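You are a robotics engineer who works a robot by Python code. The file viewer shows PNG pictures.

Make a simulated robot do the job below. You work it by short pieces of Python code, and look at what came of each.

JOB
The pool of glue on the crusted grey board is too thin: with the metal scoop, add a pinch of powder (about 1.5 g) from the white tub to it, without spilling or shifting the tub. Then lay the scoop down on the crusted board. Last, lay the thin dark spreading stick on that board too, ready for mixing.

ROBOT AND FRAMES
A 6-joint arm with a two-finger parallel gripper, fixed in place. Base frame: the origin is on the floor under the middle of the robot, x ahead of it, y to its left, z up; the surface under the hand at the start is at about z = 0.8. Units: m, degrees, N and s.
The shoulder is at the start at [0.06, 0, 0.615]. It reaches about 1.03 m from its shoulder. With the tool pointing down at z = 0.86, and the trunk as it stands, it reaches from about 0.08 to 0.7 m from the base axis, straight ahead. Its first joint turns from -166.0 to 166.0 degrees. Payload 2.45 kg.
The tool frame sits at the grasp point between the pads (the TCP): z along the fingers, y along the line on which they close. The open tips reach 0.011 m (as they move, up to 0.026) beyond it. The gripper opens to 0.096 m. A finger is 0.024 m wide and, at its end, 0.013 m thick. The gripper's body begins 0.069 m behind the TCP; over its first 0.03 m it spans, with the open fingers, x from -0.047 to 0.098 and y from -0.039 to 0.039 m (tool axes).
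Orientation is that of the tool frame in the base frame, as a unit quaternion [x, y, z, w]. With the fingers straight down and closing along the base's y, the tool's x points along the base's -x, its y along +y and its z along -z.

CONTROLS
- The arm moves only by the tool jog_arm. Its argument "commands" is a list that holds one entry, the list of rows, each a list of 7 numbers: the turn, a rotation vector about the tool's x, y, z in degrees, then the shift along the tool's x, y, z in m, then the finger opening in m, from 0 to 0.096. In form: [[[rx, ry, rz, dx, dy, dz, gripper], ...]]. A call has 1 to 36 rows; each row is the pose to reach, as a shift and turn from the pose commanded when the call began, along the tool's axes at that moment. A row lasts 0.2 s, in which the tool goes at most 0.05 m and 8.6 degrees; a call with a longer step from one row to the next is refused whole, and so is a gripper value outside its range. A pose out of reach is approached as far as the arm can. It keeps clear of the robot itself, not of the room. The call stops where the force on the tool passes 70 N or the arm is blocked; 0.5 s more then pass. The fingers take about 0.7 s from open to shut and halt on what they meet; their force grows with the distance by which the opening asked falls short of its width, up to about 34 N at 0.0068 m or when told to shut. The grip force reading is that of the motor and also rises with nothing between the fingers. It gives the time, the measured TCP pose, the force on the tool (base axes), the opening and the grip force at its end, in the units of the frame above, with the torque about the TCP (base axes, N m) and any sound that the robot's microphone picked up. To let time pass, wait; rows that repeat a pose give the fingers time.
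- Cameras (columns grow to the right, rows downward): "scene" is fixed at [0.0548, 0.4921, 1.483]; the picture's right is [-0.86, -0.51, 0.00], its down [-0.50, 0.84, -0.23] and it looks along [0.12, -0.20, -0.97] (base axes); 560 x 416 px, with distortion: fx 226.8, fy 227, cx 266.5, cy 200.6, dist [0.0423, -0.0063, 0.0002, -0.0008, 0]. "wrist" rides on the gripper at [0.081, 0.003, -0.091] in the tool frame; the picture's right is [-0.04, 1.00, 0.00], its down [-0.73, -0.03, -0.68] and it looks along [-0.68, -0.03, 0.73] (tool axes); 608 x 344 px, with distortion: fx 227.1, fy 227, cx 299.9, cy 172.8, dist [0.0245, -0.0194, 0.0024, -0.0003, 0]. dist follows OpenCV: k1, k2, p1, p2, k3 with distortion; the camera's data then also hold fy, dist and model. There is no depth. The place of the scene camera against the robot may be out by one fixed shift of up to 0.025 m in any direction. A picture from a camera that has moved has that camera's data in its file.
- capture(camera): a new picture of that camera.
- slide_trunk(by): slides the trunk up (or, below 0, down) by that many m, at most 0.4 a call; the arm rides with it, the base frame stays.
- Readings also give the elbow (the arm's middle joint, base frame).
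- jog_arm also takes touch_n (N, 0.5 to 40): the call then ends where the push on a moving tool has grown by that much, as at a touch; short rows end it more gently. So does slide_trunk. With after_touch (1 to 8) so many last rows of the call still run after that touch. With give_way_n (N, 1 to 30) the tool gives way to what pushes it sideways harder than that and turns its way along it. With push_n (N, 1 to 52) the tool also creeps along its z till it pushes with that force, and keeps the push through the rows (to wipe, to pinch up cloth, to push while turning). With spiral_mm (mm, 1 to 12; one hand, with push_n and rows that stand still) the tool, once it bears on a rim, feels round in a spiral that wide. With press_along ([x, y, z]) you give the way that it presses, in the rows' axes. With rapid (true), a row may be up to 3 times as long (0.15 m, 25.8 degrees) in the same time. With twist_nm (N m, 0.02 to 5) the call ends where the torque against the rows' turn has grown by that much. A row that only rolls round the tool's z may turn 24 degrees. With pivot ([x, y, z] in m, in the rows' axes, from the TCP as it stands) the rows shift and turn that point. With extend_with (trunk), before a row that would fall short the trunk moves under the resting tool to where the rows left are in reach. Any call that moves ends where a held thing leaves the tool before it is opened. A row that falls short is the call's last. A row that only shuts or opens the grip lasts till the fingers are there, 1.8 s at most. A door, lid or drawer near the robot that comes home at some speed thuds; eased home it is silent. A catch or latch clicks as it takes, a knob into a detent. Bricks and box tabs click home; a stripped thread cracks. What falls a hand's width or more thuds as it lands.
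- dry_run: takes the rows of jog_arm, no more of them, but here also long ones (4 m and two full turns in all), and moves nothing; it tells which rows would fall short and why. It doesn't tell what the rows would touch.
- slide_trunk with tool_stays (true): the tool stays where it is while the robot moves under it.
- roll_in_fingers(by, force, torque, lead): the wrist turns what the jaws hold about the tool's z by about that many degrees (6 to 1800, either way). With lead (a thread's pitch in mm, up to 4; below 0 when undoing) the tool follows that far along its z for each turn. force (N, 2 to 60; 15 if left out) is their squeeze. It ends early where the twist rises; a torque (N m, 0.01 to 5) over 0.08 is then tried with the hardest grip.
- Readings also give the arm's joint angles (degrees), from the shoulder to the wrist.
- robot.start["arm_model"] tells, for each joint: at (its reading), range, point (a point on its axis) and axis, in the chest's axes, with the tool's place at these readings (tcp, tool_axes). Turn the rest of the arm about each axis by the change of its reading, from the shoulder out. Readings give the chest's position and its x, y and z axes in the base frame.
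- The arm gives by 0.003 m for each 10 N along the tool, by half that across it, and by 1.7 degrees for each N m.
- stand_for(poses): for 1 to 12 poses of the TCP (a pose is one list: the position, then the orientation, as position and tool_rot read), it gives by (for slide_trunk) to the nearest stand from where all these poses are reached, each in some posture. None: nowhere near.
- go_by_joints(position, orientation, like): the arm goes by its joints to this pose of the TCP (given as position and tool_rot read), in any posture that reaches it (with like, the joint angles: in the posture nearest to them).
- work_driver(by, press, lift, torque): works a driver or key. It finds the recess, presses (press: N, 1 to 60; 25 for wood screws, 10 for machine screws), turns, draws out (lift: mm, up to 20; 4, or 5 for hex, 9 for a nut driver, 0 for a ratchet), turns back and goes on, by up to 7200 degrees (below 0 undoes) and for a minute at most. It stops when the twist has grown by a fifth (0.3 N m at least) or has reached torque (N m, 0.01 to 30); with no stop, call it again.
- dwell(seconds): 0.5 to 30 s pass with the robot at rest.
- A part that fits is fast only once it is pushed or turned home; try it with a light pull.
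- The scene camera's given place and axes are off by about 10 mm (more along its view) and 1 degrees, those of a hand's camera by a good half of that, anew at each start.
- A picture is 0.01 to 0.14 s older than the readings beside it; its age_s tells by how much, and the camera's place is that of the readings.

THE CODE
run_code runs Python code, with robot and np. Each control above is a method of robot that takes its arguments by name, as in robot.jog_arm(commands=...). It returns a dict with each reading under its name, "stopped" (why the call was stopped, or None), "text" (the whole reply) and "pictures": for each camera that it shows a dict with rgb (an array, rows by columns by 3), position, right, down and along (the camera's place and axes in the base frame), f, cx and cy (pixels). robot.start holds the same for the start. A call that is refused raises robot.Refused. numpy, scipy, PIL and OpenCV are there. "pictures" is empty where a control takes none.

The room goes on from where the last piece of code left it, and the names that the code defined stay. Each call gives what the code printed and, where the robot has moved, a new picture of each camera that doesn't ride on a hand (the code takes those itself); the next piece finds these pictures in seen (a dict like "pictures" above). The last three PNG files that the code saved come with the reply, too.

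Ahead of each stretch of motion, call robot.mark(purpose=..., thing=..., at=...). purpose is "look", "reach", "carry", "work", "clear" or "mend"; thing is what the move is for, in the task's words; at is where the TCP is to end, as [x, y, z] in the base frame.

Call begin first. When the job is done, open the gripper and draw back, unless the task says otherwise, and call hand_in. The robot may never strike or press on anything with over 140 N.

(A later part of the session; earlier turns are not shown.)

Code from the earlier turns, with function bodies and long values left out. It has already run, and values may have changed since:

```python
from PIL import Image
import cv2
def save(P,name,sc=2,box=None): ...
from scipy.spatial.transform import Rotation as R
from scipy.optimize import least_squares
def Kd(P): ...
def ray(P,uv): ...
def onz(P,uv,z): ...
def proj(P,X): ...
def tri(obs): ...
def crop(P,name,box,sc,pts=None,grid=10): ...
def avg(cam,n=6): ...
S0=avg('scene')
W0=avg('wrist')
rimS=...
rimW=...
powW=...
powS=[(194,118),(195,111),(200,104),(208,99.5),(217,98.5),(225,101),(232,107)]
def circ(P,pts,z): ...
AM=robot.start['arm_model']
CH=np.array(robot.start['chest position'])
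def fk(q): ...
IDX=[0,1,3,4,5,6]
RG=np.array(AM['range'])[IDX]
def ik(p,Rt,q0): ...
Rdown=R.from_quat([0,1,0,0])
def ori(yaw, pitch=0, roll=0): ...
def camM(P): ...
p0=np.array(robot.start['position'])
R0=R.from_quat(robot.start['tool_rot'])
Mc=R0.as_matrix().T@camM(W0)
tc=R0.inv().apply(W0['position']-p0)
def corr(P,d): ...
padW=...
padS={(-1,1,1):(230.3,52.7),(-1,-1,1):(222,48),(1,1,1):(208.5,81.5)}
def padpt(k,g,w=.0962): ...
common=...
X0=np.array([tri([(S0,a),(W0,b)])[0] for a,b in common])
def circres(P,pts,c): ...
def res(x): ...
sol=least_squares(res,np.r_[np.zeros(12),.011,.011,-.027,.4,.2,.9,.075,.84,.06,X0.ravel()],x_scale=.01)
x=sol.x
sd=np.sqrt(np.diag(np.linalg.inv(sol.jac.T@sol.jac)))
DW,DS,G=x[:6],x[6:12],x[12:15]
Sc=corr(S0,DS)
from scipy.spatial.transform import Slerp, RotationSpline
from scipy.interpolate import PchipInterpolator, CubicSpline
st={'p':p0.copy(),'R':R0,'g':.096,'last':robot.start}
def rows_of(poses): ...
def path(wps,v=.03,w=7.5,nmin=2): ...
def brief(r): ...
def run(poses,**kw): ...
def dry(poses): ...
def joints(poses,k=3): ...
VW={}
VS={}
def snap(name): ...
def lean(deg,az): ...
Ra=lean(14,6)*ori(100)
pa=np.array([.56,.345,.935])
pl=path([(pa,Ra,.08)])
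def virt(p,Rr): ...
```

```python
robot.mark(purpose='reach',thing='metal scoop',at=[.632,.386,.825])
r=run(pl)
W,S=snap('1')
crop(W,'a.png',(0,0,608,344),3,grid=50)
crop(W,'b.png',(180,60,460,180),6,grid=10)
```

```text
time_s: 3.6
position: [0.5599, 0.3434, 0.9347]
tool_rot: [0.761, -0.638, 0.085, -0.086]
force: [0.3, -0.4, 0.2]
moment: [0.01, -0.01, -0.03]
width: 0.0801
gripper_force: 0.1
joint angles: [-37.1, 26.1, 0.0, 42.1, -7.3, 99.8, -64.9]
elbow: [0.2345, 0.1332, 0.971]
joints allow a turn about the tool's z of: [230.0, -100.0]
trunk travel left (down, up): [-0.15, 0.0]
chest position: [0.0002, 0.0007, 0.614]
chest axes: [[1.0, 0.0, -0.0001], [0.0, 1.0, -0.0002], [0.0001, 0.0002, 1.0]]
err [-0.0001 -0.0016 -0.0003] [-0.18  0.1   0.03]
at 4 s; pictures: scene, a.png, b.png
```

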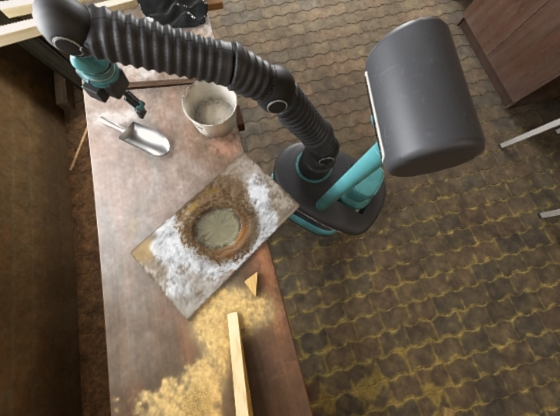

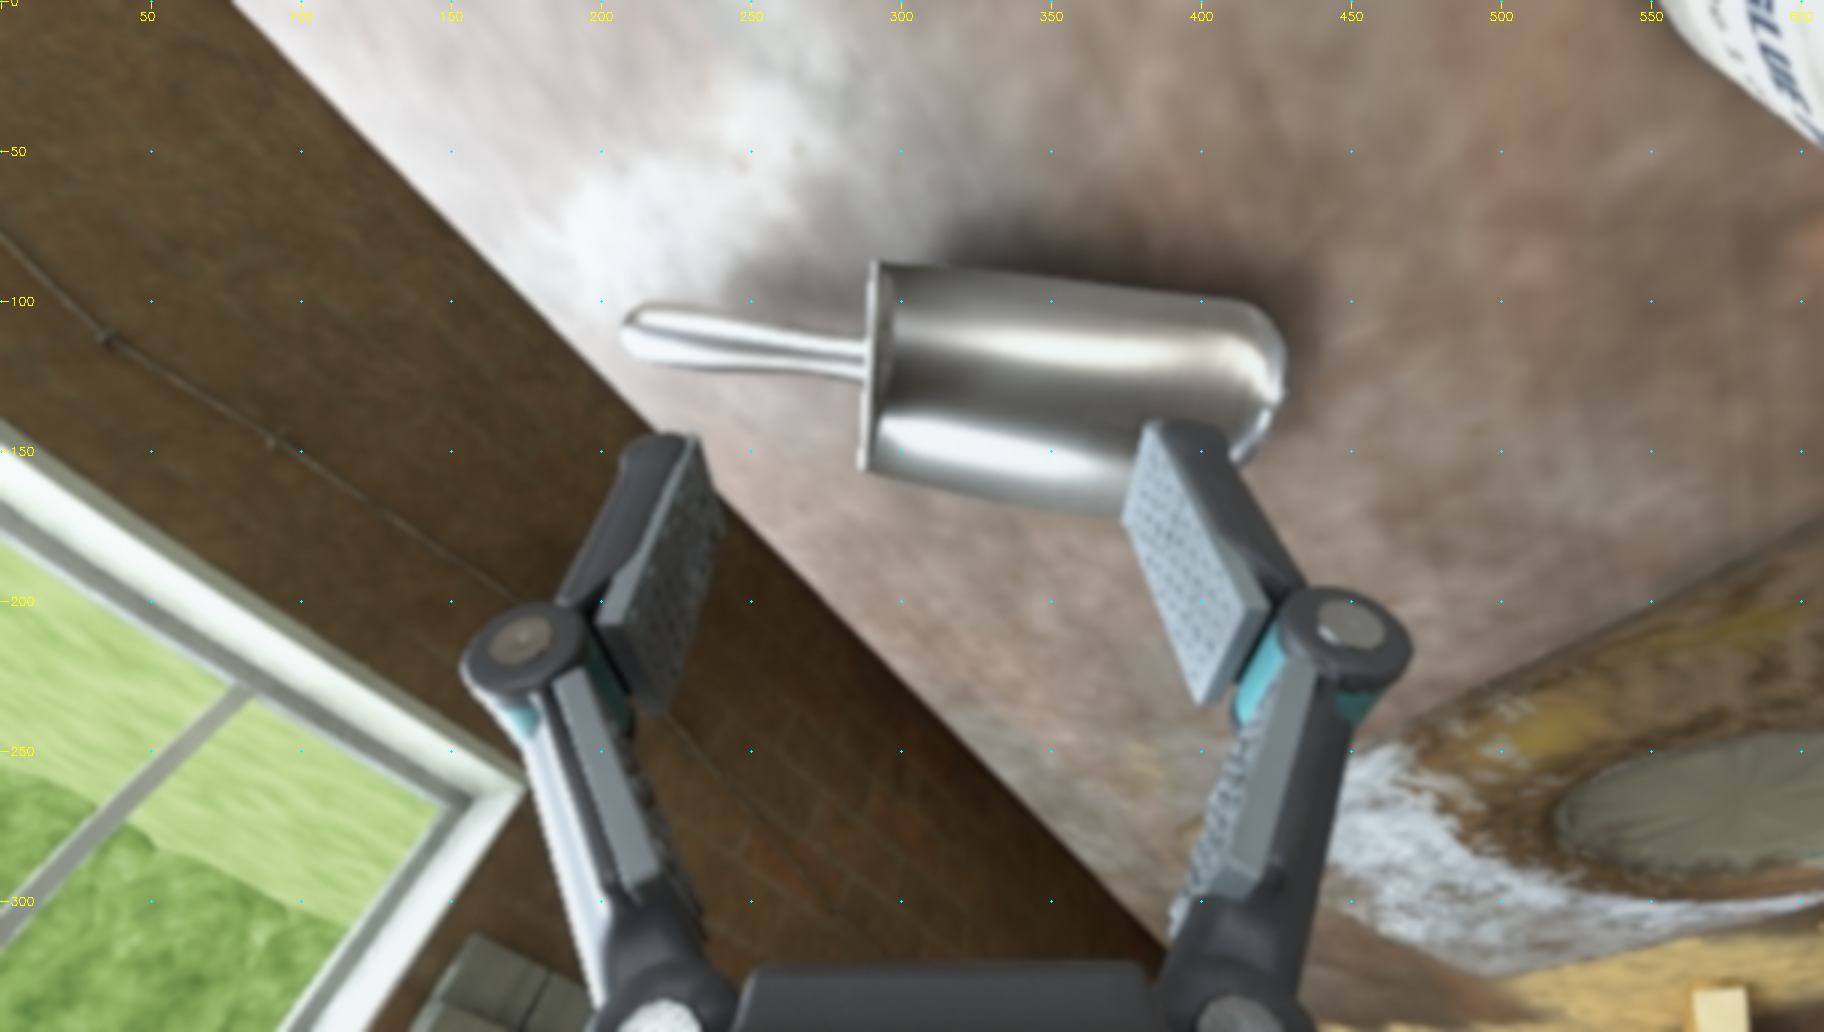

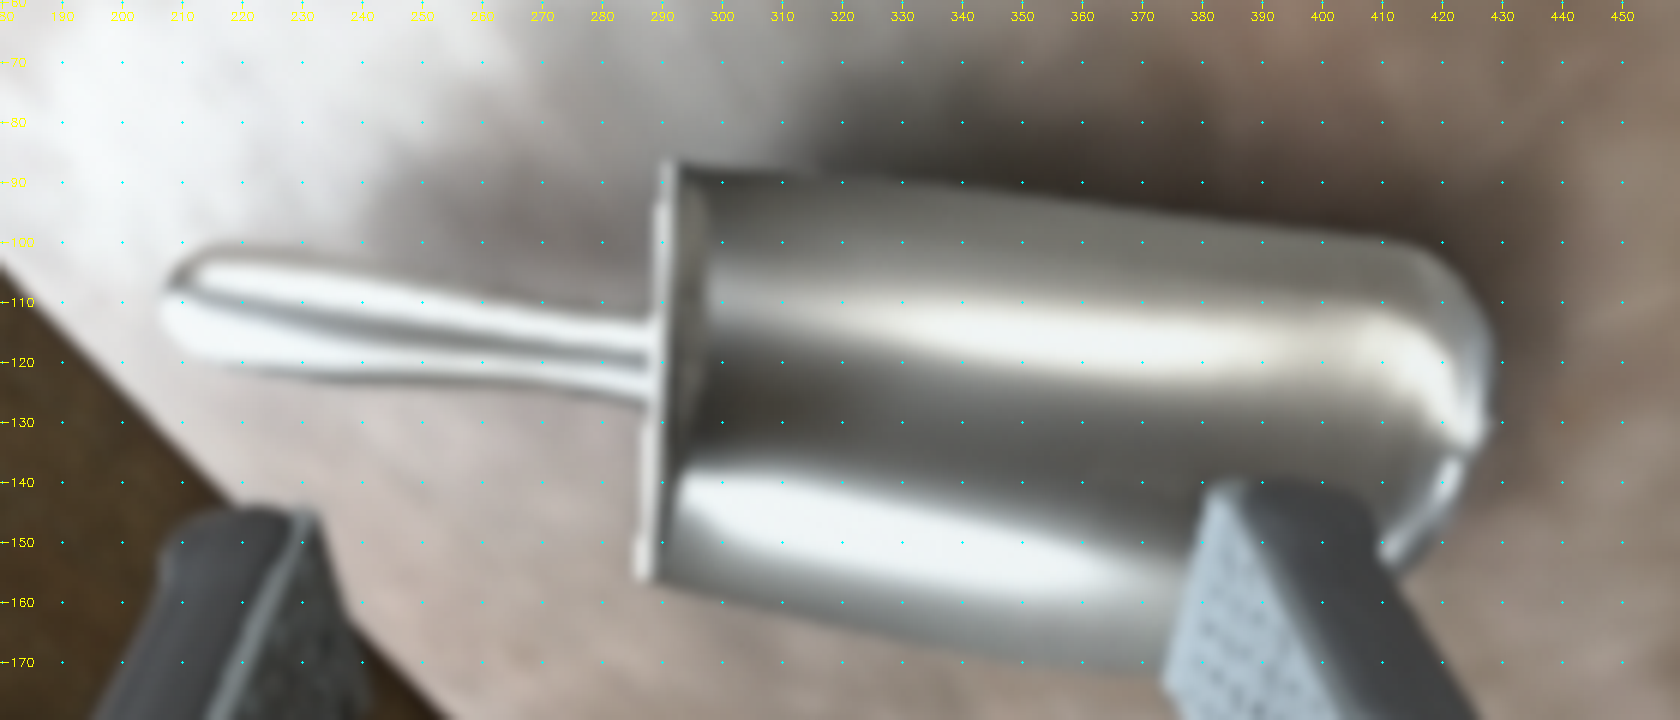

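```python
W1=VW['1'];Sc=VS['0'];Wc0=VW['0']
print('bc1',tri([(Sc,(133,121.3)),(W1,(291,86.3))]))
print('bc2',tri([(Sc,(118.5,137.5)),(W1,(286.5,156.5)),(Wc0,(461.5,195.5))]))
print('hend',tri([(Sc,(101.5,119.3)),(W1,(216,110.3))]))
print('hroot',tri([(Sc,(124,130)),(W1,(285,119.7))]))
print('tip',tri([(Sc,(168,150)),(W1,(427,131)),(Wc0,(468,120))]))
crop(VS['1'],'a.png',(70,50,180,165),10,pts=proj(VS['1'],[W1['pt']+W1['Rt'].apply(padpt(k,G,.08)+[0,0,.007]) for k in padW]))
crop(W1,'b.png',(420,160,608,344),6)
crop(VS['1'],'c.png',(160,60,260,150),12)
```

```text
bc1 (array([0.6008, 0.3467, 0.8233]), [0.0003, 0.0003])
bc2 (array([0.5935, 0.4139, 0.835 ]), [0.0012, 0.0028, 0.0025])
hend (array([0.6769, 0.3895, 0.8269]), [0.0013, 0.0013])
hroot (array([0.6045, 0.3828, 0.8227]), [0.0012, 0.0012])
tip (array([0.4666, 0.3698, 0.8102]), [0.0023, 0.0063, 0.0077])
at 4 s; pictures: a.png, b.png, c.png
```

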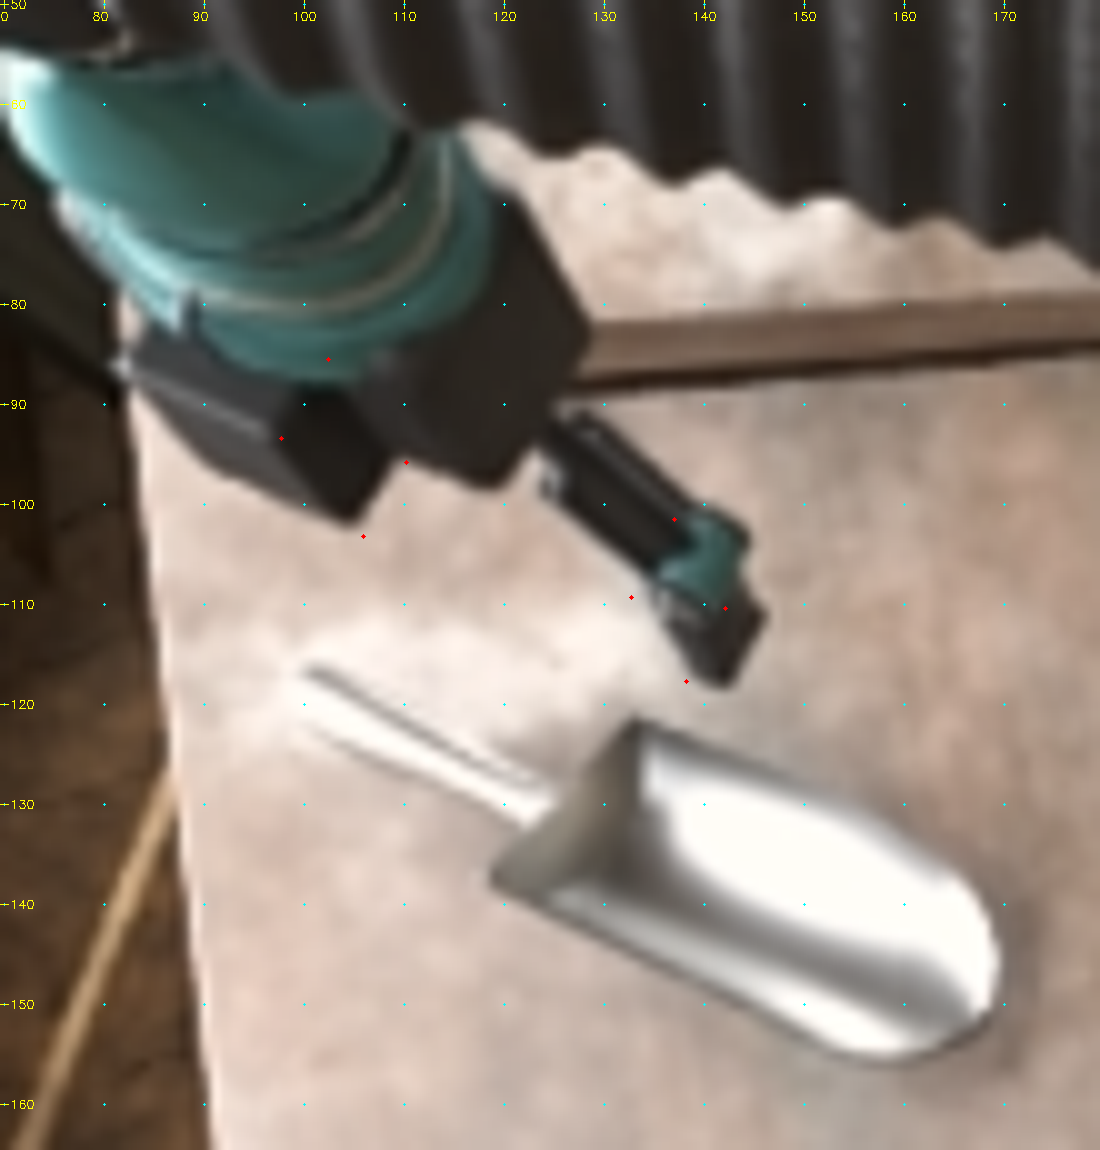

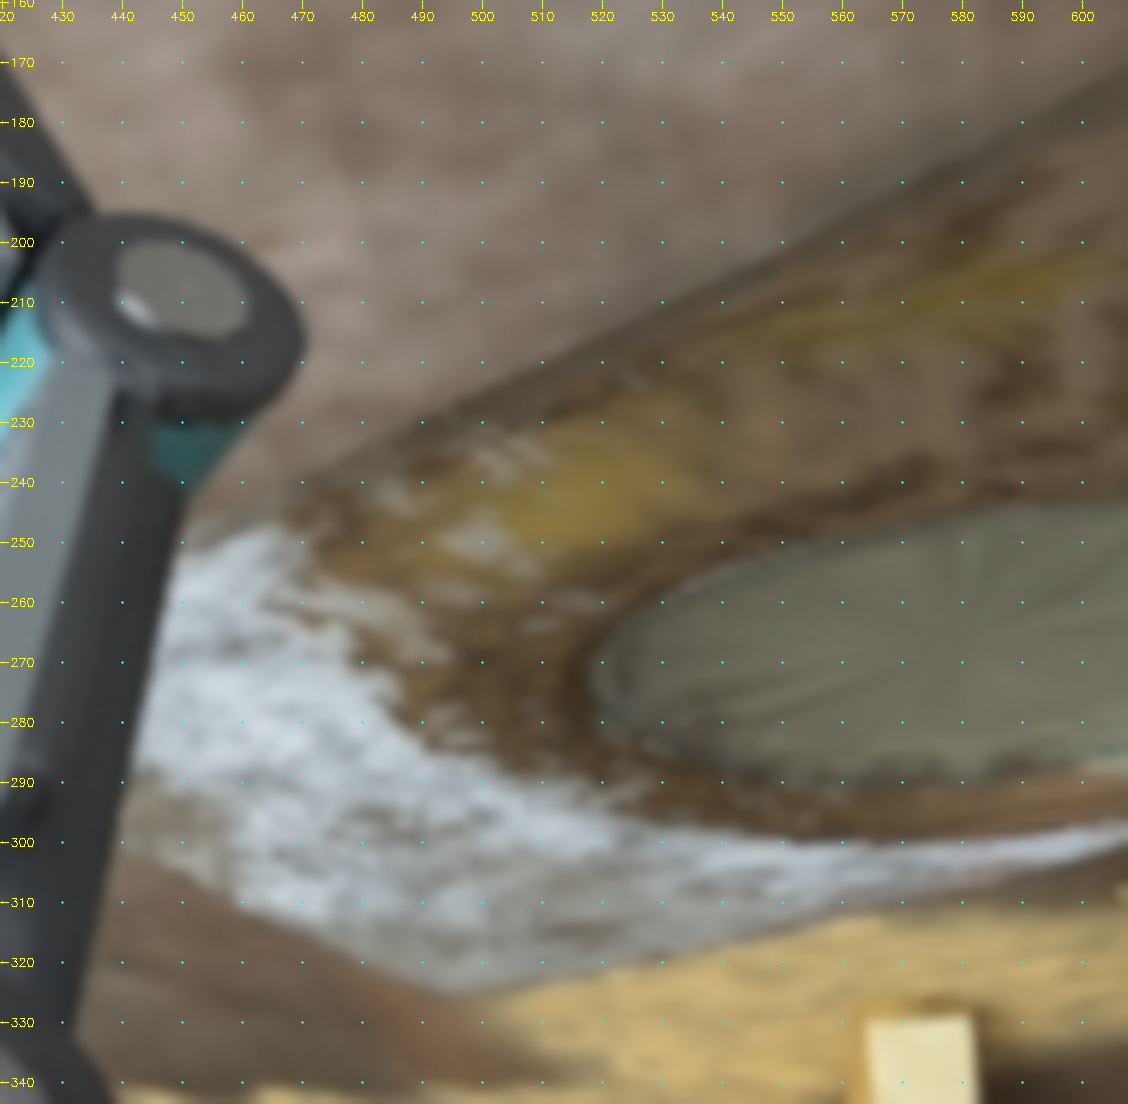

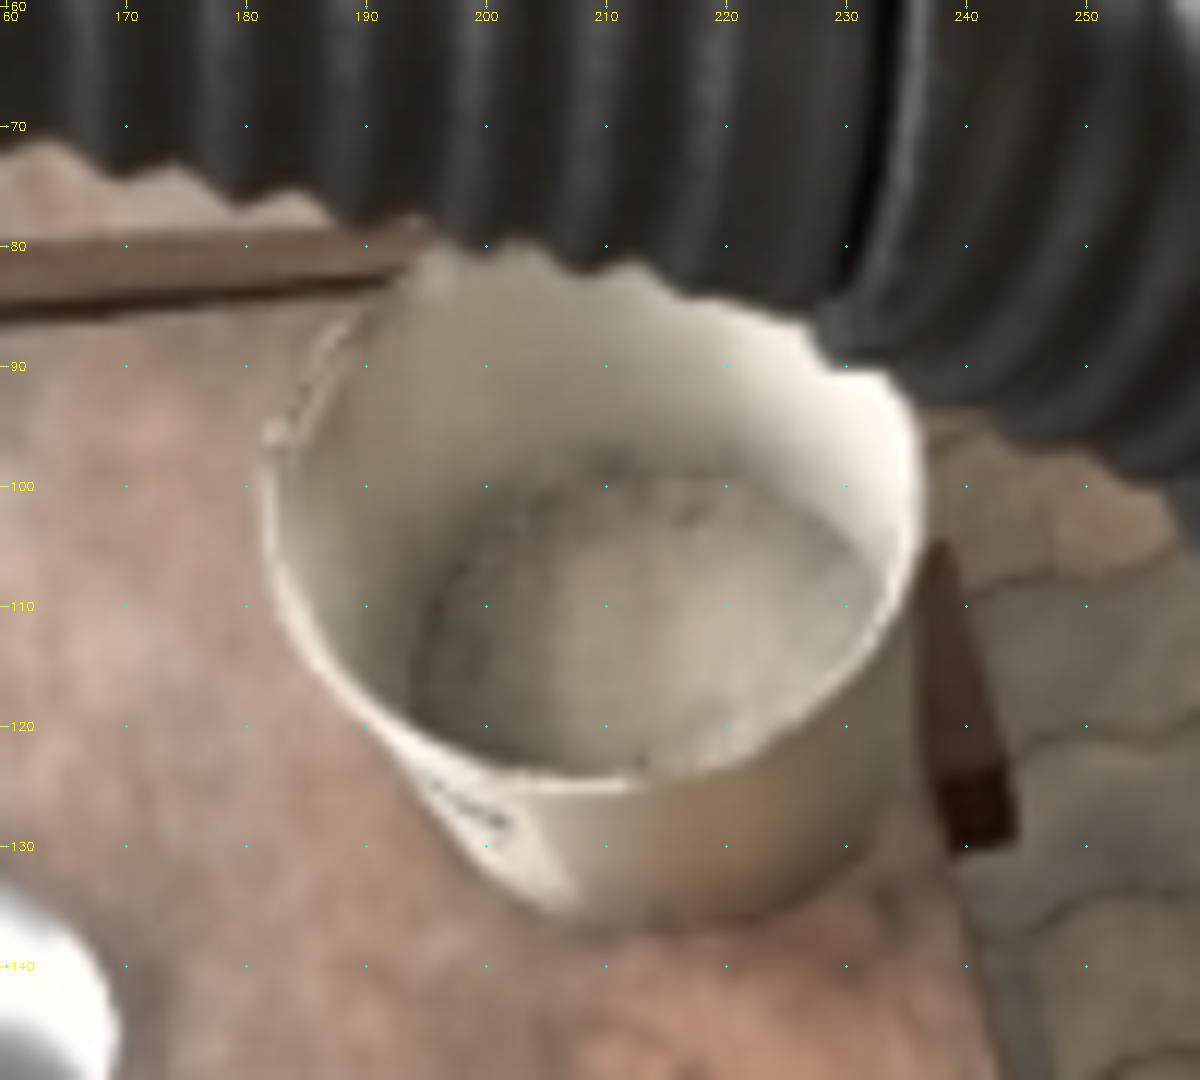

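```python
def ortho(P,z,box,res=.002):
    xs=np.arange(box[0],box[1],res);ys=np.arange(box[2],box[3],res)
    X,Y=np.meshgrid(xs,ys[::-1]);pts=np.c_[X.ravel(),Y.ravel(),np.full(X.size,z)]
    c=(pts-P['position'])@np.array([P['right'],P['down'],P['along']]).T
    bad=(c[:,2]<.02)|(np.hypot(c[:,0],c[:,1])>1.7*c[:,2])
    uv=proj(P,pts);uv[bad]=-100;uv=uv.reshape(*X.shape,2).astype(np.float32)
    return cv2.remap(P['rgb'],uv[...,0],uv[...,1],cv2.INTER_CUBIC),X,Y
box=(0,.9,-.05,.8)
ims=[ortho(P,.8,box)[0] for P in (VS['0'],VW['0'],VW['1'])]
Image.fromarray(np.hstack(ims)).save('a.png')
def matches(A,B,z,box,res=.002,h=14,sr=8,step=12,th=.8):
    a,X,Y=ortho(A,z,box,res);b,_,_=ortho(B,z,box,res);out=[]
    def bp(i):
        g=np.log(i.astype(np.float32).mean(2)+10);return cv2.GaussianBlur(g,(0,0),1.2)-cv2.GaussianBlur(g,(0,0),5)
    fa,fb=bp(a),bp(b)
    for i in range(h+sr,a.shape[0]-h-sr,step):
        for j in range(h+sr,a.shape[1]-h-sr,step):
            if a[i-h-sr:i+h+sr,j-h-sr:j+h+sr].max(2).min()<55 or b[i-h-sr:i+h+sr,j-h-sr:j+h+sr].max(2).min()<55: continue
            m=cv2.matchTemplate(fb[i-h-sr:i+h+sr+1,j-h-sr:j+h+sr+1],fa[i-h:i+h+1,j-h:j+h+1],cv2.TM_CCOEFF_NORMED)
            y,x=np.unravel_index(m.argmax(),m.shape)
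            if m[y,x]<th or min(x,y)==0 or max(x,y)==2*sr: continue
            H=np.array([[m[y,x+1]+m[y,x-1]-2*m[y,x],(m[y+1,x+1]+m[y-1,x-1]-m[y+1,x-1]-m[y-1,x+1])/4],[0,m[y+1,x]+m[y-1,x]-2*m[y,x]]]);H[1,0]=H[0,1]
            if np.linalg.eigvalsh(-H)[0]<.03: continue
            d=np.array([x,y])-sr-np.linalg.solve(H,[(m[y,x+1]-m[y,x-1])/2,(m[y+1,x]-m[y-1,x])/2])
            Pa=np.array([X[i,j],Y[i,j],z]);Pb=Pa+[d[0]*res,-d[1]*res,0]
            out.append((proj(A,Pa)[0],proj(B,Pb)[0],Pa,Pb-Pa,m[y,x]))
    return out
MT={}
for k,(A,B) in {('S0','W0'):(VS['0'],VW['0']),('S0','W1'):(VS['0'],VW['1']),('W0','W1'):(VW['0'],VW['1'])}.items():
    MT[k]=matches(A,B,.8,box,th=.75);print(k,len(MT[k]))
    for m in MT[k]: print('  ',m[2][:2].round(3),(m[3][:2]*1000).round(1),round(float(m[4]),2))
```

```text
('S0', 'W0') 85
   [0.5   0.516] [-4.3 -8.5] 0.95
   [0.524 0.516] [-4.9 -8.5] 0.94
   [0.452 0.492] [-3.1 -7.3] 0.94
   [0.476 0.492] [-3.6 -7.9] 0.95
   [0.5   0.492] [-4.3 -8. ] 0.96
   [0.524 0.492] [-4.8 -8.2] 0.94
   [0.428 0.468] [-2.7 -6.6] 0.95
   [0.452 0.468] [-2.9 -6.8] 0.95
   [0.476 0.468] [-3.4 -6.6] 0.96
   [0.5   0.468] [-4.2 -6. ] 0.78
   [0.38  0.444] [-0.8 -5.4] 0.84
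   [0.404 0.444] [-2.2 -5.7] 0.99
   [0.428 0.444] [-2.3 -6.1] 0.98
   [0.452 0.444] [-2.9 -6.3] 0.96
   [0.38 0.42] [ 0.3 -5.1] 0.77
   [0.404 0.42 ] [-2.  -5.4] 0.98
   [0.428 0.42 ] [-2.1 -5.7] 0.98
   [0.452 0.42 ] [-7.1 -3.1] 0.8
   [0.404 0.396] [-1.9 -5.1] 0.98
   [0.428 0.396] [-1.  -5.4] 0.93
   [0.404 0.372] [-1.8 -4.2] 0.96
   [0.428 0.372] [-0.7 -3.5] 0.88
   [0.74  0.324] [-8.2 -7.6] 0.81
   [0.62  0.276] [-4.3 -7.2] 0.77
   [0.788 0.276] [-9.  -7.3] 0.9
   [0.788 0.252] [-8.9 -6.8] 0.9
   [0.812 0.252] [-9.1 -7.3] 0.88
   [0.788 0.228] [-8.3 -6.1] 0.91
   [0.812 0.228] [-9.2 -6.3] 0.91
   [0.836 0.228] [-10.   -6.8] 0.92
   [0.764 0.204] [-7.2 -6. ] 0.92
   [0.788 0.204] [-8.  -5.9] 0.94
   [0.812 0.204] [-8.7 -5.8] 0.92
   [0.836 0.204] [-9.9 -6.2] 0.93
   [0.716 0.18 ] [-5.8 -5.5] 0.98
   [0.74 0.18] [-6.  -5.9] 0.96
   [0.764 0.18 ] [-6.8 -5.9] 0.93
   [0.788 0.18 ] [-7.4 -6. ] 0.94
   [0.812 0.18 ] [-8.  -6.1] 0.94
   [0.836 0.18 ] [-9.1 -6.4] 0.94
   [0.692 0.156] [-4.4 -5.3] 0.98
   [0.716 0.156] [-5.2 -5.6] 0.97
   [0.74  0.156] [-5.8 -5.5] 0.97
   [0.764 0.156] [-6.5 -5.6] 0.96
   [0.788 0.156] [-6.8 -5.9] 0.94
   [0.812 0.156] [-7.4 -6.2] 0.93
   [0.836 0.156] [-8.4 -6.3] 0.94
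   [0.668 0.132] [-4. -5.] 0.97
   [0.692 0.132] [-4.2 -5.3] 0.98
   [0.716 0.132] [-4.8 -5.5] 0.97
   [0.74  0.132] [-5.6 -5.4] 0.97
   [0.764 0.132] [-6.1 -5.6] 0.96
   [0.788 0.132] [-6.4 -5.5] 0.96
   [0.812 0.132] [-7.  -5.9] 0.92
   [0.836 0.132] [-8.  -6.2] 0.95
   [0.62  0.108] [-3.1 -4.7] 0.97
   [0.644 0.108] [-3.2 -4.8] 0.97
   [0.668 0.108] [-3.6 -4.8] 0.97
   [0.692 0.108] [-4.1 -5. ] 0.98
   [0.716 0.108] [-4.5 -5.1] 0.97
   [0.74  0.108] [-5.2 -5.5] 0.97
   [0.764 0.108] [-5.5 -5.6] 0.96
   [0.788 0.108] [-5.8 -5.6] 0.95
   [0.812 0.108] [-6.6 -5.7] 0.94
   [0.836 0.108] [-7.4 -5.7] 0.96
   [0.644 0.084] [-3. -5.] 0.97
   [0.668 0.084] [-3.4 -5.1] 0.97
   [0.692 0.084] [-3.8 -5. ] 0.97
   [0.716 0.084] [-4.2 -5. ] 0.97
   [0.74  0.084] [-4.7 -5.5] 0.97
   [0.764 0.084] [-5.1 -5.6] 0.96
   [0.788 0.084] [-5.5 -5.8] 0.97
   [0.812 0.084] [-6.4 -5.8] 0.96
   [0.836 0.084] [-7.  -5.6] 0.96
   [0.644 0.06 ] [-2.9 -4.9] 0.97
   [0.668 0.06 ] [-3.1 -5.2] 0.97
   [0.692 0.06 ] [-3.6 -4.9] 0.97
   [0.716 0.06 ] [-3.9 -5. ] 0.97
   [0.74 0.06] [-4.1 -5.3] 0.98
   [0.764 0.06 ] [-4.5 -5.5] 0.97
   [0.788 0.06 ] [-5.3 -5.7] 0.97
   [0.812 0.06 ] [-6.2 -5.8] 0.97
   [0.836 0.06 ] [-6.9 -5.6] 0.95
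   [0.668 0.036] [-2.8 -4.9] 0.97
   [0.692 0.036] [-3.4 -4.9] 0.96
('S0', 'W1') 45
   [0.188 0.708] [ 2.5 -4.6] 0.93
   [0.212 0.708] [ 1.  -3.4] 0.95
   [0.092 0.684] [ 14.8 -12.2] 0.77
   [0.188 0.684] [ 2.6 -4.9] 0.95
   [0.212 0.684] [ 1.5 -4. ] 0.96
   [0.092 0.66 ] [ 12.3 -10.9] 0.82
   [0.188 0.66 ] [ 2.3 -4.3] 0.95
   [0.212 0.66 ] [ 1.6 -3.4] 0.95
   [0.236 0.66 ] [ 0.7 -3.3] 0.94
   [0.404 0.66 ] [ 3.8 -9.5] 0.84
   [0.164 0.636] [ 2.7 -2.8] 0.76
   [0.188 0.636] [ 1.8 -2.6] 0.91
   [0.212 0.636] [ 1.2 -1.9] 0.91
   [0.236 0.636] [ 0.8 -1.9] 0.93
   [0.404 0.636] [ 3.3 -8.8] 0.76
   [0.428 0.636] [ 3.  -9.4] 0.88
   [0.428 0.612] [ 3.2 -9. ] 0.82
   [0.452 0.612] [ 2.6 -8.9] 0.89
   [0.428 0.588] [ 3.1 -8.3] 0.88
   [0.452 0.588] [ 2.9 -8.2] 0.93
   [0.476 0.588] [ 2.1 -8.1] 0.93
   [0.452 0.564] [ 3.9 -6.8] 0.76
   [0.476 0.564] [ 2.3 -7.6] 0.9
   [0.5   0.564] [ 1.4 -7.4] 0.89
   [0.476 0.54 ] [ 2.7 -5.9] 0.86
   [0.5  0.54] [ 2. -6.] 0.95
   [0.524 0.54 ] [ 1.4 -5.8] 0.92
   [0.236 0.516] [-7.9  6.1] 0.87
   [0.5   0.516] [ 1.8 -5.4] 0.96
   [0.524 0.516] [ 1.4 -5.3] 0.96
   [0.548 0.516] [ 1.  -5.3] 0.92
   [0.5   0.492] [ 2.  -4.4] 0.9
   [0.524 0.492] [ 1.3 -4.5] 0.95
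   [0.548 0.492] [ 1.  -4.2] 0.94
   [0.572 0.492] [ 0.5 -4. ] 0.94
   [0.356 0.42 ] [ 4.  -2.4] 0.85
   [0.356 0.396] [ 4.4 -1.4] 0.98
   [0.38  0.396] [ 3.9 -1.7] 0.98
   [0.404 0.396] [ 3.2 -2.1] 0.89
   [0.38  0.372] [ 3.8 -1. ] 0.97
   [0.404 0.372] [ 3.6 -1. ] 0.98
   [0.428 0.372] [ 2.8 -1.4] 0.92
   [0.404 0.348] [ 3.3 -0.4] 0.97
   [0.428 0.348] [ 2.6 -0.4] 0.98
   [0.428 0.324] [ 2.8 -0.2] 0.97
('W0', 'W1') 12
   [0.5   0.516] [6.3 3.1] 0.98
   [0.524 0.516] [6.4 3.4] 0.98
   [0.5   0.492] [6.2 3.5] 0.96
   [0.524 0.492] [6.2 3.6] 0.98
   [0.548 0.492] [6.4 3.9] 0.87
   [0.572 0.492] [8.3 5.9] 0.8
   [0.524 0.468] [6.9 3.5] 0.86
   [0.572 0.468] [-1.1  1.6] 0.85
   [0.38  0.396] [6.1 2.8] 0.77
   [0.404 0.396] [5.2 2.9] 0.79
   [0.404 0.372] [5.2 3.6] 0.97
   [0.428 0.372] [3.8 2.6] 0.84
at 4 s; pictures: a.png
```

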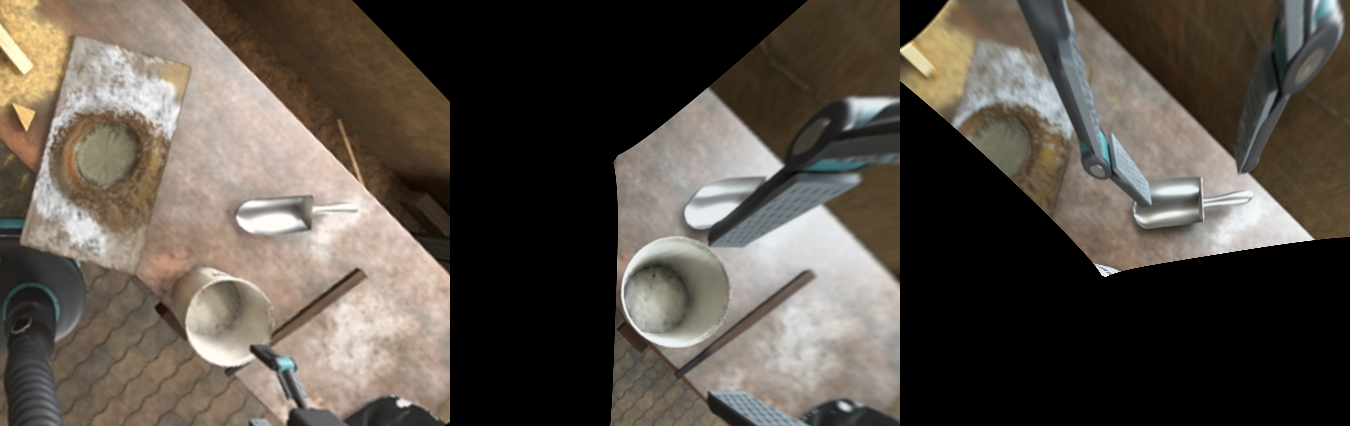

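```python
def raw(k): return (VS if k[0]=='S' else VW)[k[1:]]['raw']
def rays(P,uv):
    K,d=Kd(P); n=cv2.undistortPointsIter(np.array(uv,float).reshape(-1,1,2),K,d,None,None,(3,60,1e-10))[:,0]
    v=np.c_[n,np.ones(len(n))]@np.array([P['right'],P['down'],P['along']]);return v/np.linalg.norm(v,axis=1)[:,None]
def onzs(P,uv,z):
    v=rays(P,uv);o=np.array(P['position']);return o+v*((z-o[2])/v[:,2])[:,None]
BOARD=np.array([[.3734,.6652],[.2623,.2571],[.0398,.316],[.1462,.725]],np.float32)
def cls(p):
    d=cv2.pointPolygonTest(BOARD,(float(p[0]),float(p[1])),True)
    if d>.02: return 1 if np.hypot(p[0]-.21,p[1]-.49)>.125 else -1
    if d>-.03: return -1
    return 0
RIMS={'S0':rimS,'W0':rimW};POWS={'S0':powS,'W0':powW}
PTS={'stickA':{'S0':(121.7,82.5),'W0':(347.5,228)},'stickB':{'S0':(123.3,89.5),'W0':(355,224)},'stickC':{'S0':(228,76.5),'W0':(220,117)},
     'bc1':{'S0':(133,121.3),'W1':(291,86.3)},'bc2':{'S0':(118.5,137.5),'W1':(286.5,156.5),'W0':(461.5,195.5)},'b4':{'S0':(187.5,319.3),'W1':(496,326.3)}}
def cres(P,pts,c):
    X=onzs(P,pts,c[2]);return (np.linalg.norm(X[:,:2]-c[:2],axis=1)-c[3])/np.linalg.norm(X-P['position'],axis=1)*227
def BA(x0):
    names=list(PTS)
    X0=np.array([tri([((VS if k[0]=='S' else VW)[k[1:]],uv) for k,uv in PTS[n].items()])[0] for n in names])
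    MM={}
    for k,ms in MT.items():
        ms=[m for m in ms if m[4]>.88 and cls(m[2])>=0]
        if ms: MM[k]=(np.array([m[0] for m in ms]),np.array([m[1] for m in ms]),np.array([cls(m[2]) for m in ms]))
    def res(x):
        dw,ds,g,rim,pw,zz,X=x[:6],x[6:12],x[12:15],x[15:19],x[19:21],x[21:23],x[23:].reshape(-1,3)
        C={}
        def c(k):
            if k not in C: C[k]=corr(raw(k),ds if k[0]=='S' else dw)
            return C[k]
        r=[((proj(c('W0'),[p0+R0.apply(padpt(k,g)) for k in padW])-list(padW.values()))/.7).ravel(),((proj(c('S0'),[p0+R0.apply(padpt(k,g)) for k in padS])-list(padS.values()))/.7).ravel()]
        for n,Xi in zip(names,X):
            for k,uv in PTS[n].items(): r.append(proj(c(k),Xi)[0]-uv)
        for k,pts in RIMS.items(): r.append(cres(c(k),pts,rim))
        for k,pts in POWS.items(): r.append(cres(c(k),pts,np.r_[rim[:2],pw])/3)
        for (a,b),(ua,ub,cl) in MM.items(): r.append((onzs(c(a),ua,zz[cl])-onzs(c(b),ub,zz[cl]))[:,:2].ravel()/.0012)
        r+=[dw[:3]/.005,dw[3:]/.01,ds[:3]/.018,ds[3:]/.017,[(g[0]-.0115)/.001,(g[1]-.011)/.001]]
        return np.concatenate(r)
    sol=least_squares(res,np.r_[x0[:23],X0.ravel()],x_scale=.01,loss='soft_l1');x=sol.x
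    sd=np.sqrt(np.diag(np.linalg.inv(sol.jac.T@sol.jac)))
    print('rms',np.sqrt(np.mean(sol.fun**2)),'\ndw',x[:6],sd[:6],'\nds',x[6:12],sd[6:12],'\ng',x[12:15],'\nrim',x[15:19],sd[15:19],'pow',x[19:21],sd[19:21],'\nz',x[21:23],sd[21:23])
    for n,Xi in zip(names,x[23:].reshape(-1,3)): print(n,Xi)
    print(sol.fun[:22].round(1))
    global DW,DS,G
    DW,DS,G=x[:6],x[6:12],x[12:15]
    for V,d in ((VW,DW),(VS,DS)):
        for k in V:
            Q=corr(V[k]['raw'],d)
            for f in ('position','right','down','along'): V[k][f]=Q[f]
    return x
XB=BA(np.r_[x[:21],.8,.806])
W1=VW['1'];Sc=VS['0'];Wc0=VW['0']
print('hend',tri([(Sc,(101.5,119.3)),(W1,(216,110.3))]))
print('hroot',tri([(Sc,(124,130)),(W1,(285,119.7))]))
print('spot',tri([(Sc,(213,123)),(Wc0,(377,76))]),tri([(Sc,(217,102.5)),(Wc0,(298,94))]))
print('pool c',tri([(Sc,(217.3,227)),(W1,(582,268))]))
for z in (.815,.82,.825,.83):
    print(z,onzs(W1,[(216,110.3),(250,114.5),(270,117.2),(287,120)],z)[:,:2].ravel(),onzs(Sc,[(102,119.7),(112,124.5),(122,129.3)],z)[:,:2].ravel())
```

```text
rms 0.48241160874889505 
dw [-0.0062 -0.007   0.0068 -0.0078  0.0115 -0.0072] [0.0004 0.0008 0.001  0.0013 0.0017 0.0024] 
ds [-0.0037  0.0067  0.0278  0.0072  0.0196 -0.0005] [0.0023 0.0014 0.0018 0.0016 0.0025 0.003 ] 
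g [ 0.0116  0.0108 -0.0322] 
rim [0.4075 0.2002 0.8856 0.0776] [0.001  0.0005 0.002  0.0007] pow [0.8105 0.0645] [0.0059 0.0024] 
z [0.7968 0.8026] [0.0015 0.0016]
stickA [0.7288 0.2509 0.8054]
stickB [0.7133 0.2657 0.8041]
stickC [0.4566 0.0461 0.8018]
bc1 [0.6006 0.3481 0.8225]
bc2 [0.5932 0.4169 0.8356]
b4 [0.1439 0.7245 0.8026]
[-0.7 -0.7 -1.7 -2.1  2.7 -0.2  1.6  1.4  0.7 -0.   1.2 -0.  -2.   0.7 -3.2  0.5  0.4 -0.7  0.7 -0.1  0.5 -0.6]
hend (array([0.6756, 0.391 , 0.8266]), [0.001, 0.001])
hroot (array([0.6035, 0.384 , 0.8219]), [0.0008, 0.0008])
spot (array([0.3868, 0.235 , 0.8437]), [0.0047, 0.0047]) (array([0.4239, 0.1547, 0.8141]), [0.0022, 0.0022])
pool c (array([0.2078, 0.4883, 0.8093]), [0.0005, 0.0005])
0.815 [0.6817 0.3982 0.6427 0.3923 0.6206 0.3893 0.6023 0.3874] [0.6864 0.3896 0.6516 0.387  0.6168 0.3844]
0.82 [0.6786 0.3948 0.6406 0.3891 0.6191 0.3861 0.6012 0.3842] [0.6815 0.3904 0.6469 0.3878 0.6125 0.3852]
0.825 [0.6755 0.3913 0.6385 0.3858 0.6175 0.3829 0.6001 0.3811] [0.6766 0.3912 0.6423 0.3887 0.6081 0.3861]
0.83 [0.6724 0.3879 0.6363 0.3825 0.616  0.3797 0.599  0.3779] [0.6717 0.392  0.6376 0.3895 0.6037 0.387 ]
at 4 s; pictures: none, as the robot has not moved
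```

```python
Rg=ori(185.8,11,-9);zt=Rg.apply([0,0,1]);print(zt,Rg.apply([0,1,0]))
hg=np.array([.621,.3857,.8225]);pg=hg-.014*zt;ppre=pg-.04*zt
pl=path([(ppre,Rg,.045)]);joints(pl+[(pg,Rg,.045)])
d=robot.dry_run(commands=[rows_of(pl+[(pg,Rg,.045)])])['text'];print(d)
if 'every row is in reach' in d:
    robot.mark(purpose='reach',thing='metal scoop',at=pg.tolist())
    r=run(pl);W,S=snap('2')
    pts=proj(W,[[.6006,.3481,.8225],[.5932,.4169,.8356],[.6756,.391,.8266],[.6035,.384,.8219],hg])
    crop(W,'a.png',(0,0,608,344),3,grid=50,pts=pts)
    crop(W,'b.png',(220,20,400,240),5,grid=10,pts=pts)
```

```text
[ 0.1717  0.1747 -0.9695] [ 0.1295 -0.9796 -0.1536]
0 [0.562 0.346 0.933] [-37.  26.   0.  43.  -7.  99. -68.] 0.0 elbow [0.23 0.13 0.97] wrist [0.51 0.34 1.15]
3 [0.575 0.354 0.918] [-36.  26.   0.  45.  -5.  95. -90.] 0.0 elbow [0.24 0.13 0.97] wrist [0.52 0.34 1.13]
6 [0.588 0.362 0.902] [ -35.   27.    0.   45.   -2.   92. -112.] 0.0 elbow [0.25 0.13 0.96] wrist [0.54 0.34 1.12]
9 [0.601 0.37  0.887] [ -34.   30.    0.   44.    1.   91. -135.] 0.0 elbow [0.26 0.14 0.96] wrist [0.56 0.34 1.1 ]
12 [0.612 0.376 0.875] [ -33.   32.    0.   41.    3.   92. -153.] 0.0 elbow [0.27 0.14 0.94] wrist [0.57 0.34 1.09]
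13 [0.619 0.383 0.836] [ -33.   32.    0.   49.    3.   86. -153.] 0.0 elbow [0.27 0.14 0.95] wrist [0.58 0.34 1.05]
every row is in reach
time_s: 6.6
position: [0.6103, 0.3771, 0.8754]
tool_rot: [0.991, 0.056, 0.089, -0.081]
force: [-1.0, 0.1, -0.4]
moment: [0.0, 0.03, -0.05]
width: 0.0468
gripper_force: 0.0
joint angles: [-33.4, 32.6, 0.0, 41.0, 2.8, 92.8, -152.6]
elbow: [0.2744, 0.1407, 0.9448]
joints allow a turn about the tool's z of: [320.0, -20.0]
trunk travel left (down, up): [-0.15, 0.0]
chest position: [0.0003, 0.0007, 0.614]
chest axes: [[1.0, 0.0, -0.0002], [0.0, 1.0, -0.0003], [0.0002, 0.0003, 1.0]]
err [-0.0014  0.0008  0.0005] [-0.21  0.29 -0.19]
at 7 s; pictures: scene, a.png, b.png
```

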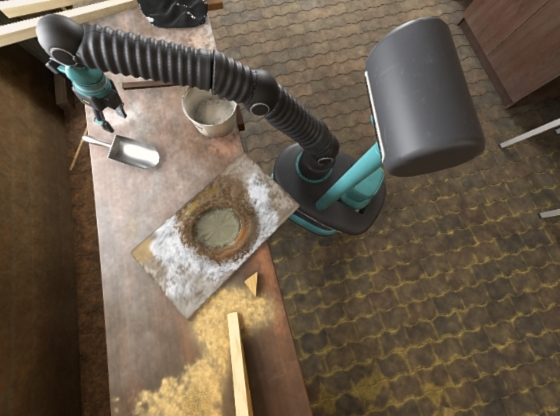

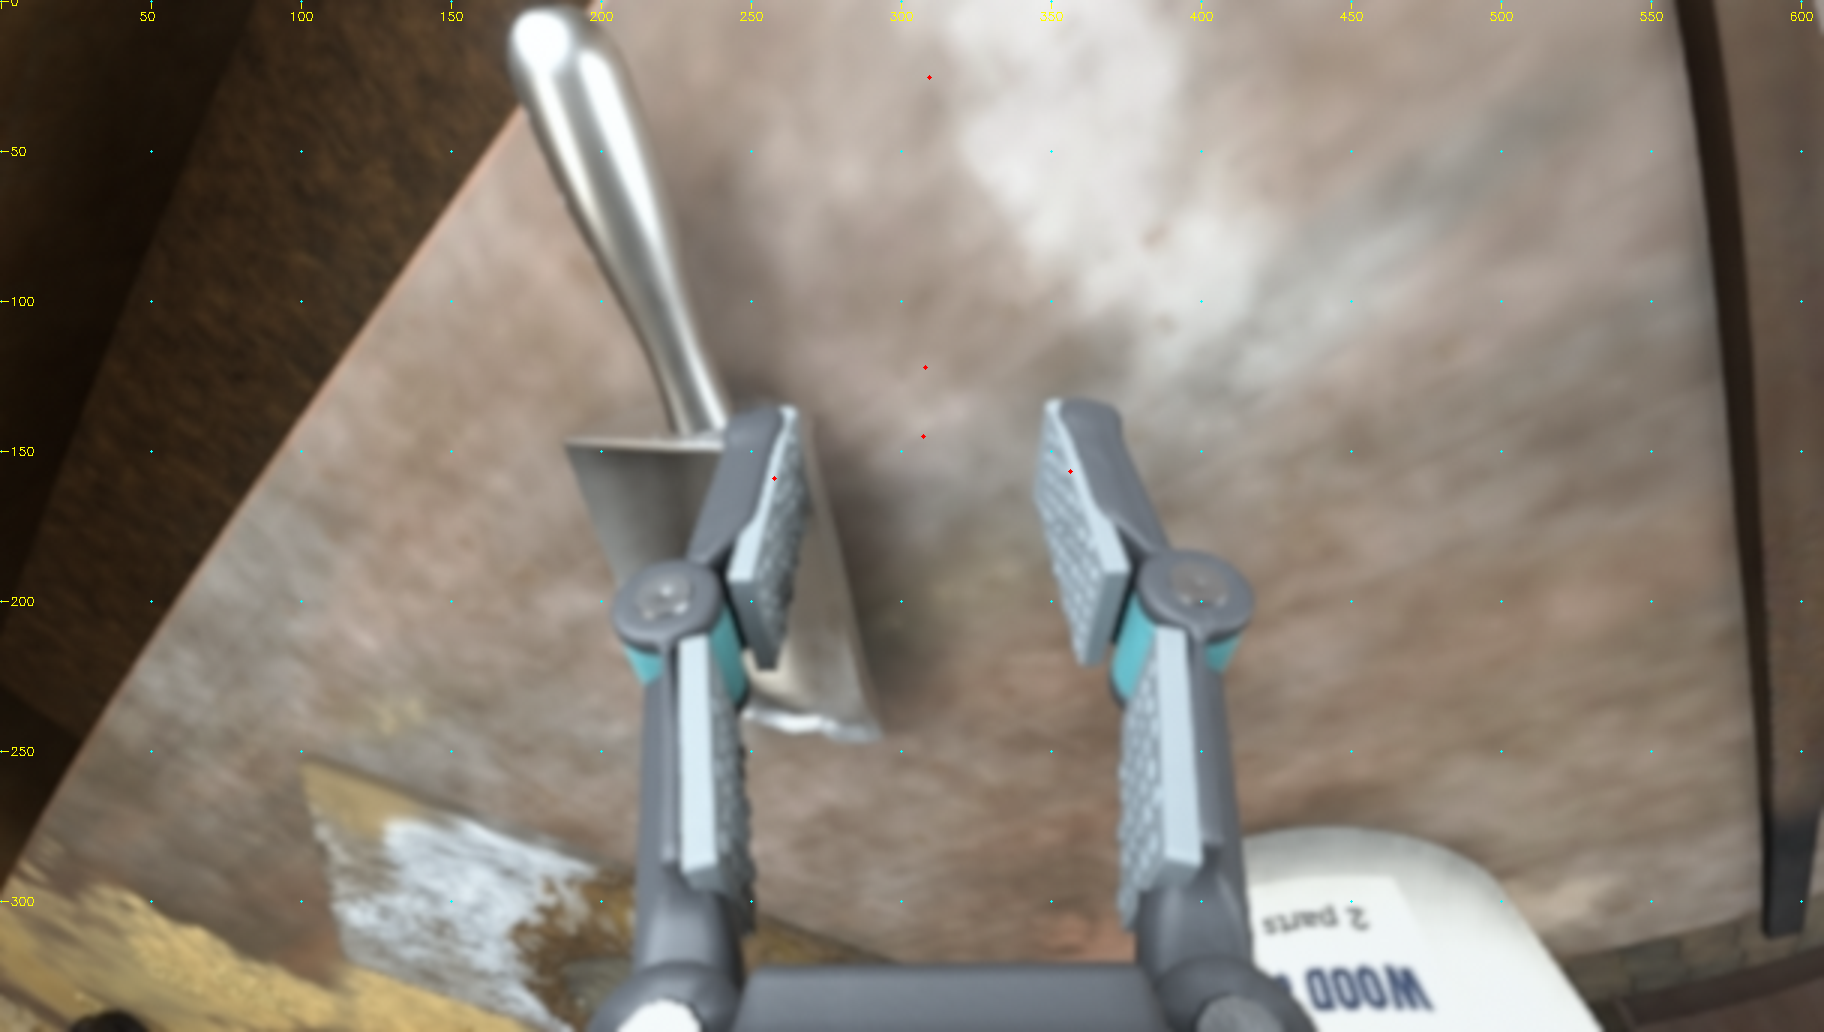

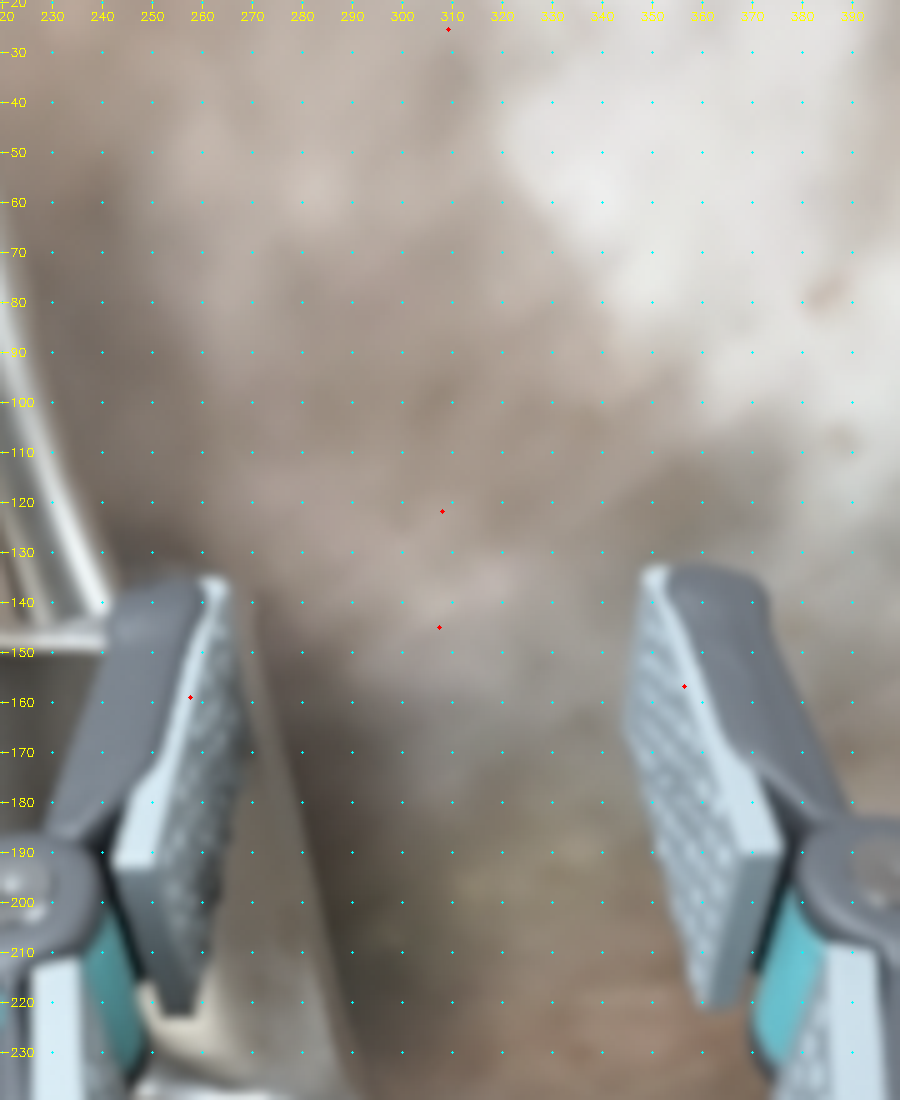

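```python
W,S=snap('2b')
d=np.abs(S['rgb'].astype(int)-VS['1']['rgb']).max(2).clip(0,85)*3
d2=np.abs(W['rgb'].astype(int)-VW['2']['rgb']).max(2);print(d2.max(),(d2>20).sum())
Image.fromarray(d.astype(np.uint8)).resize((1120,832)).save('c.png')
crop(S,'a.png',(70,95,180,185),11)
crop(W,'b.png',(150,0,320,260),5)
```

```text
8 0
at 7 s; pictures: c.png, a.png, b.png
```

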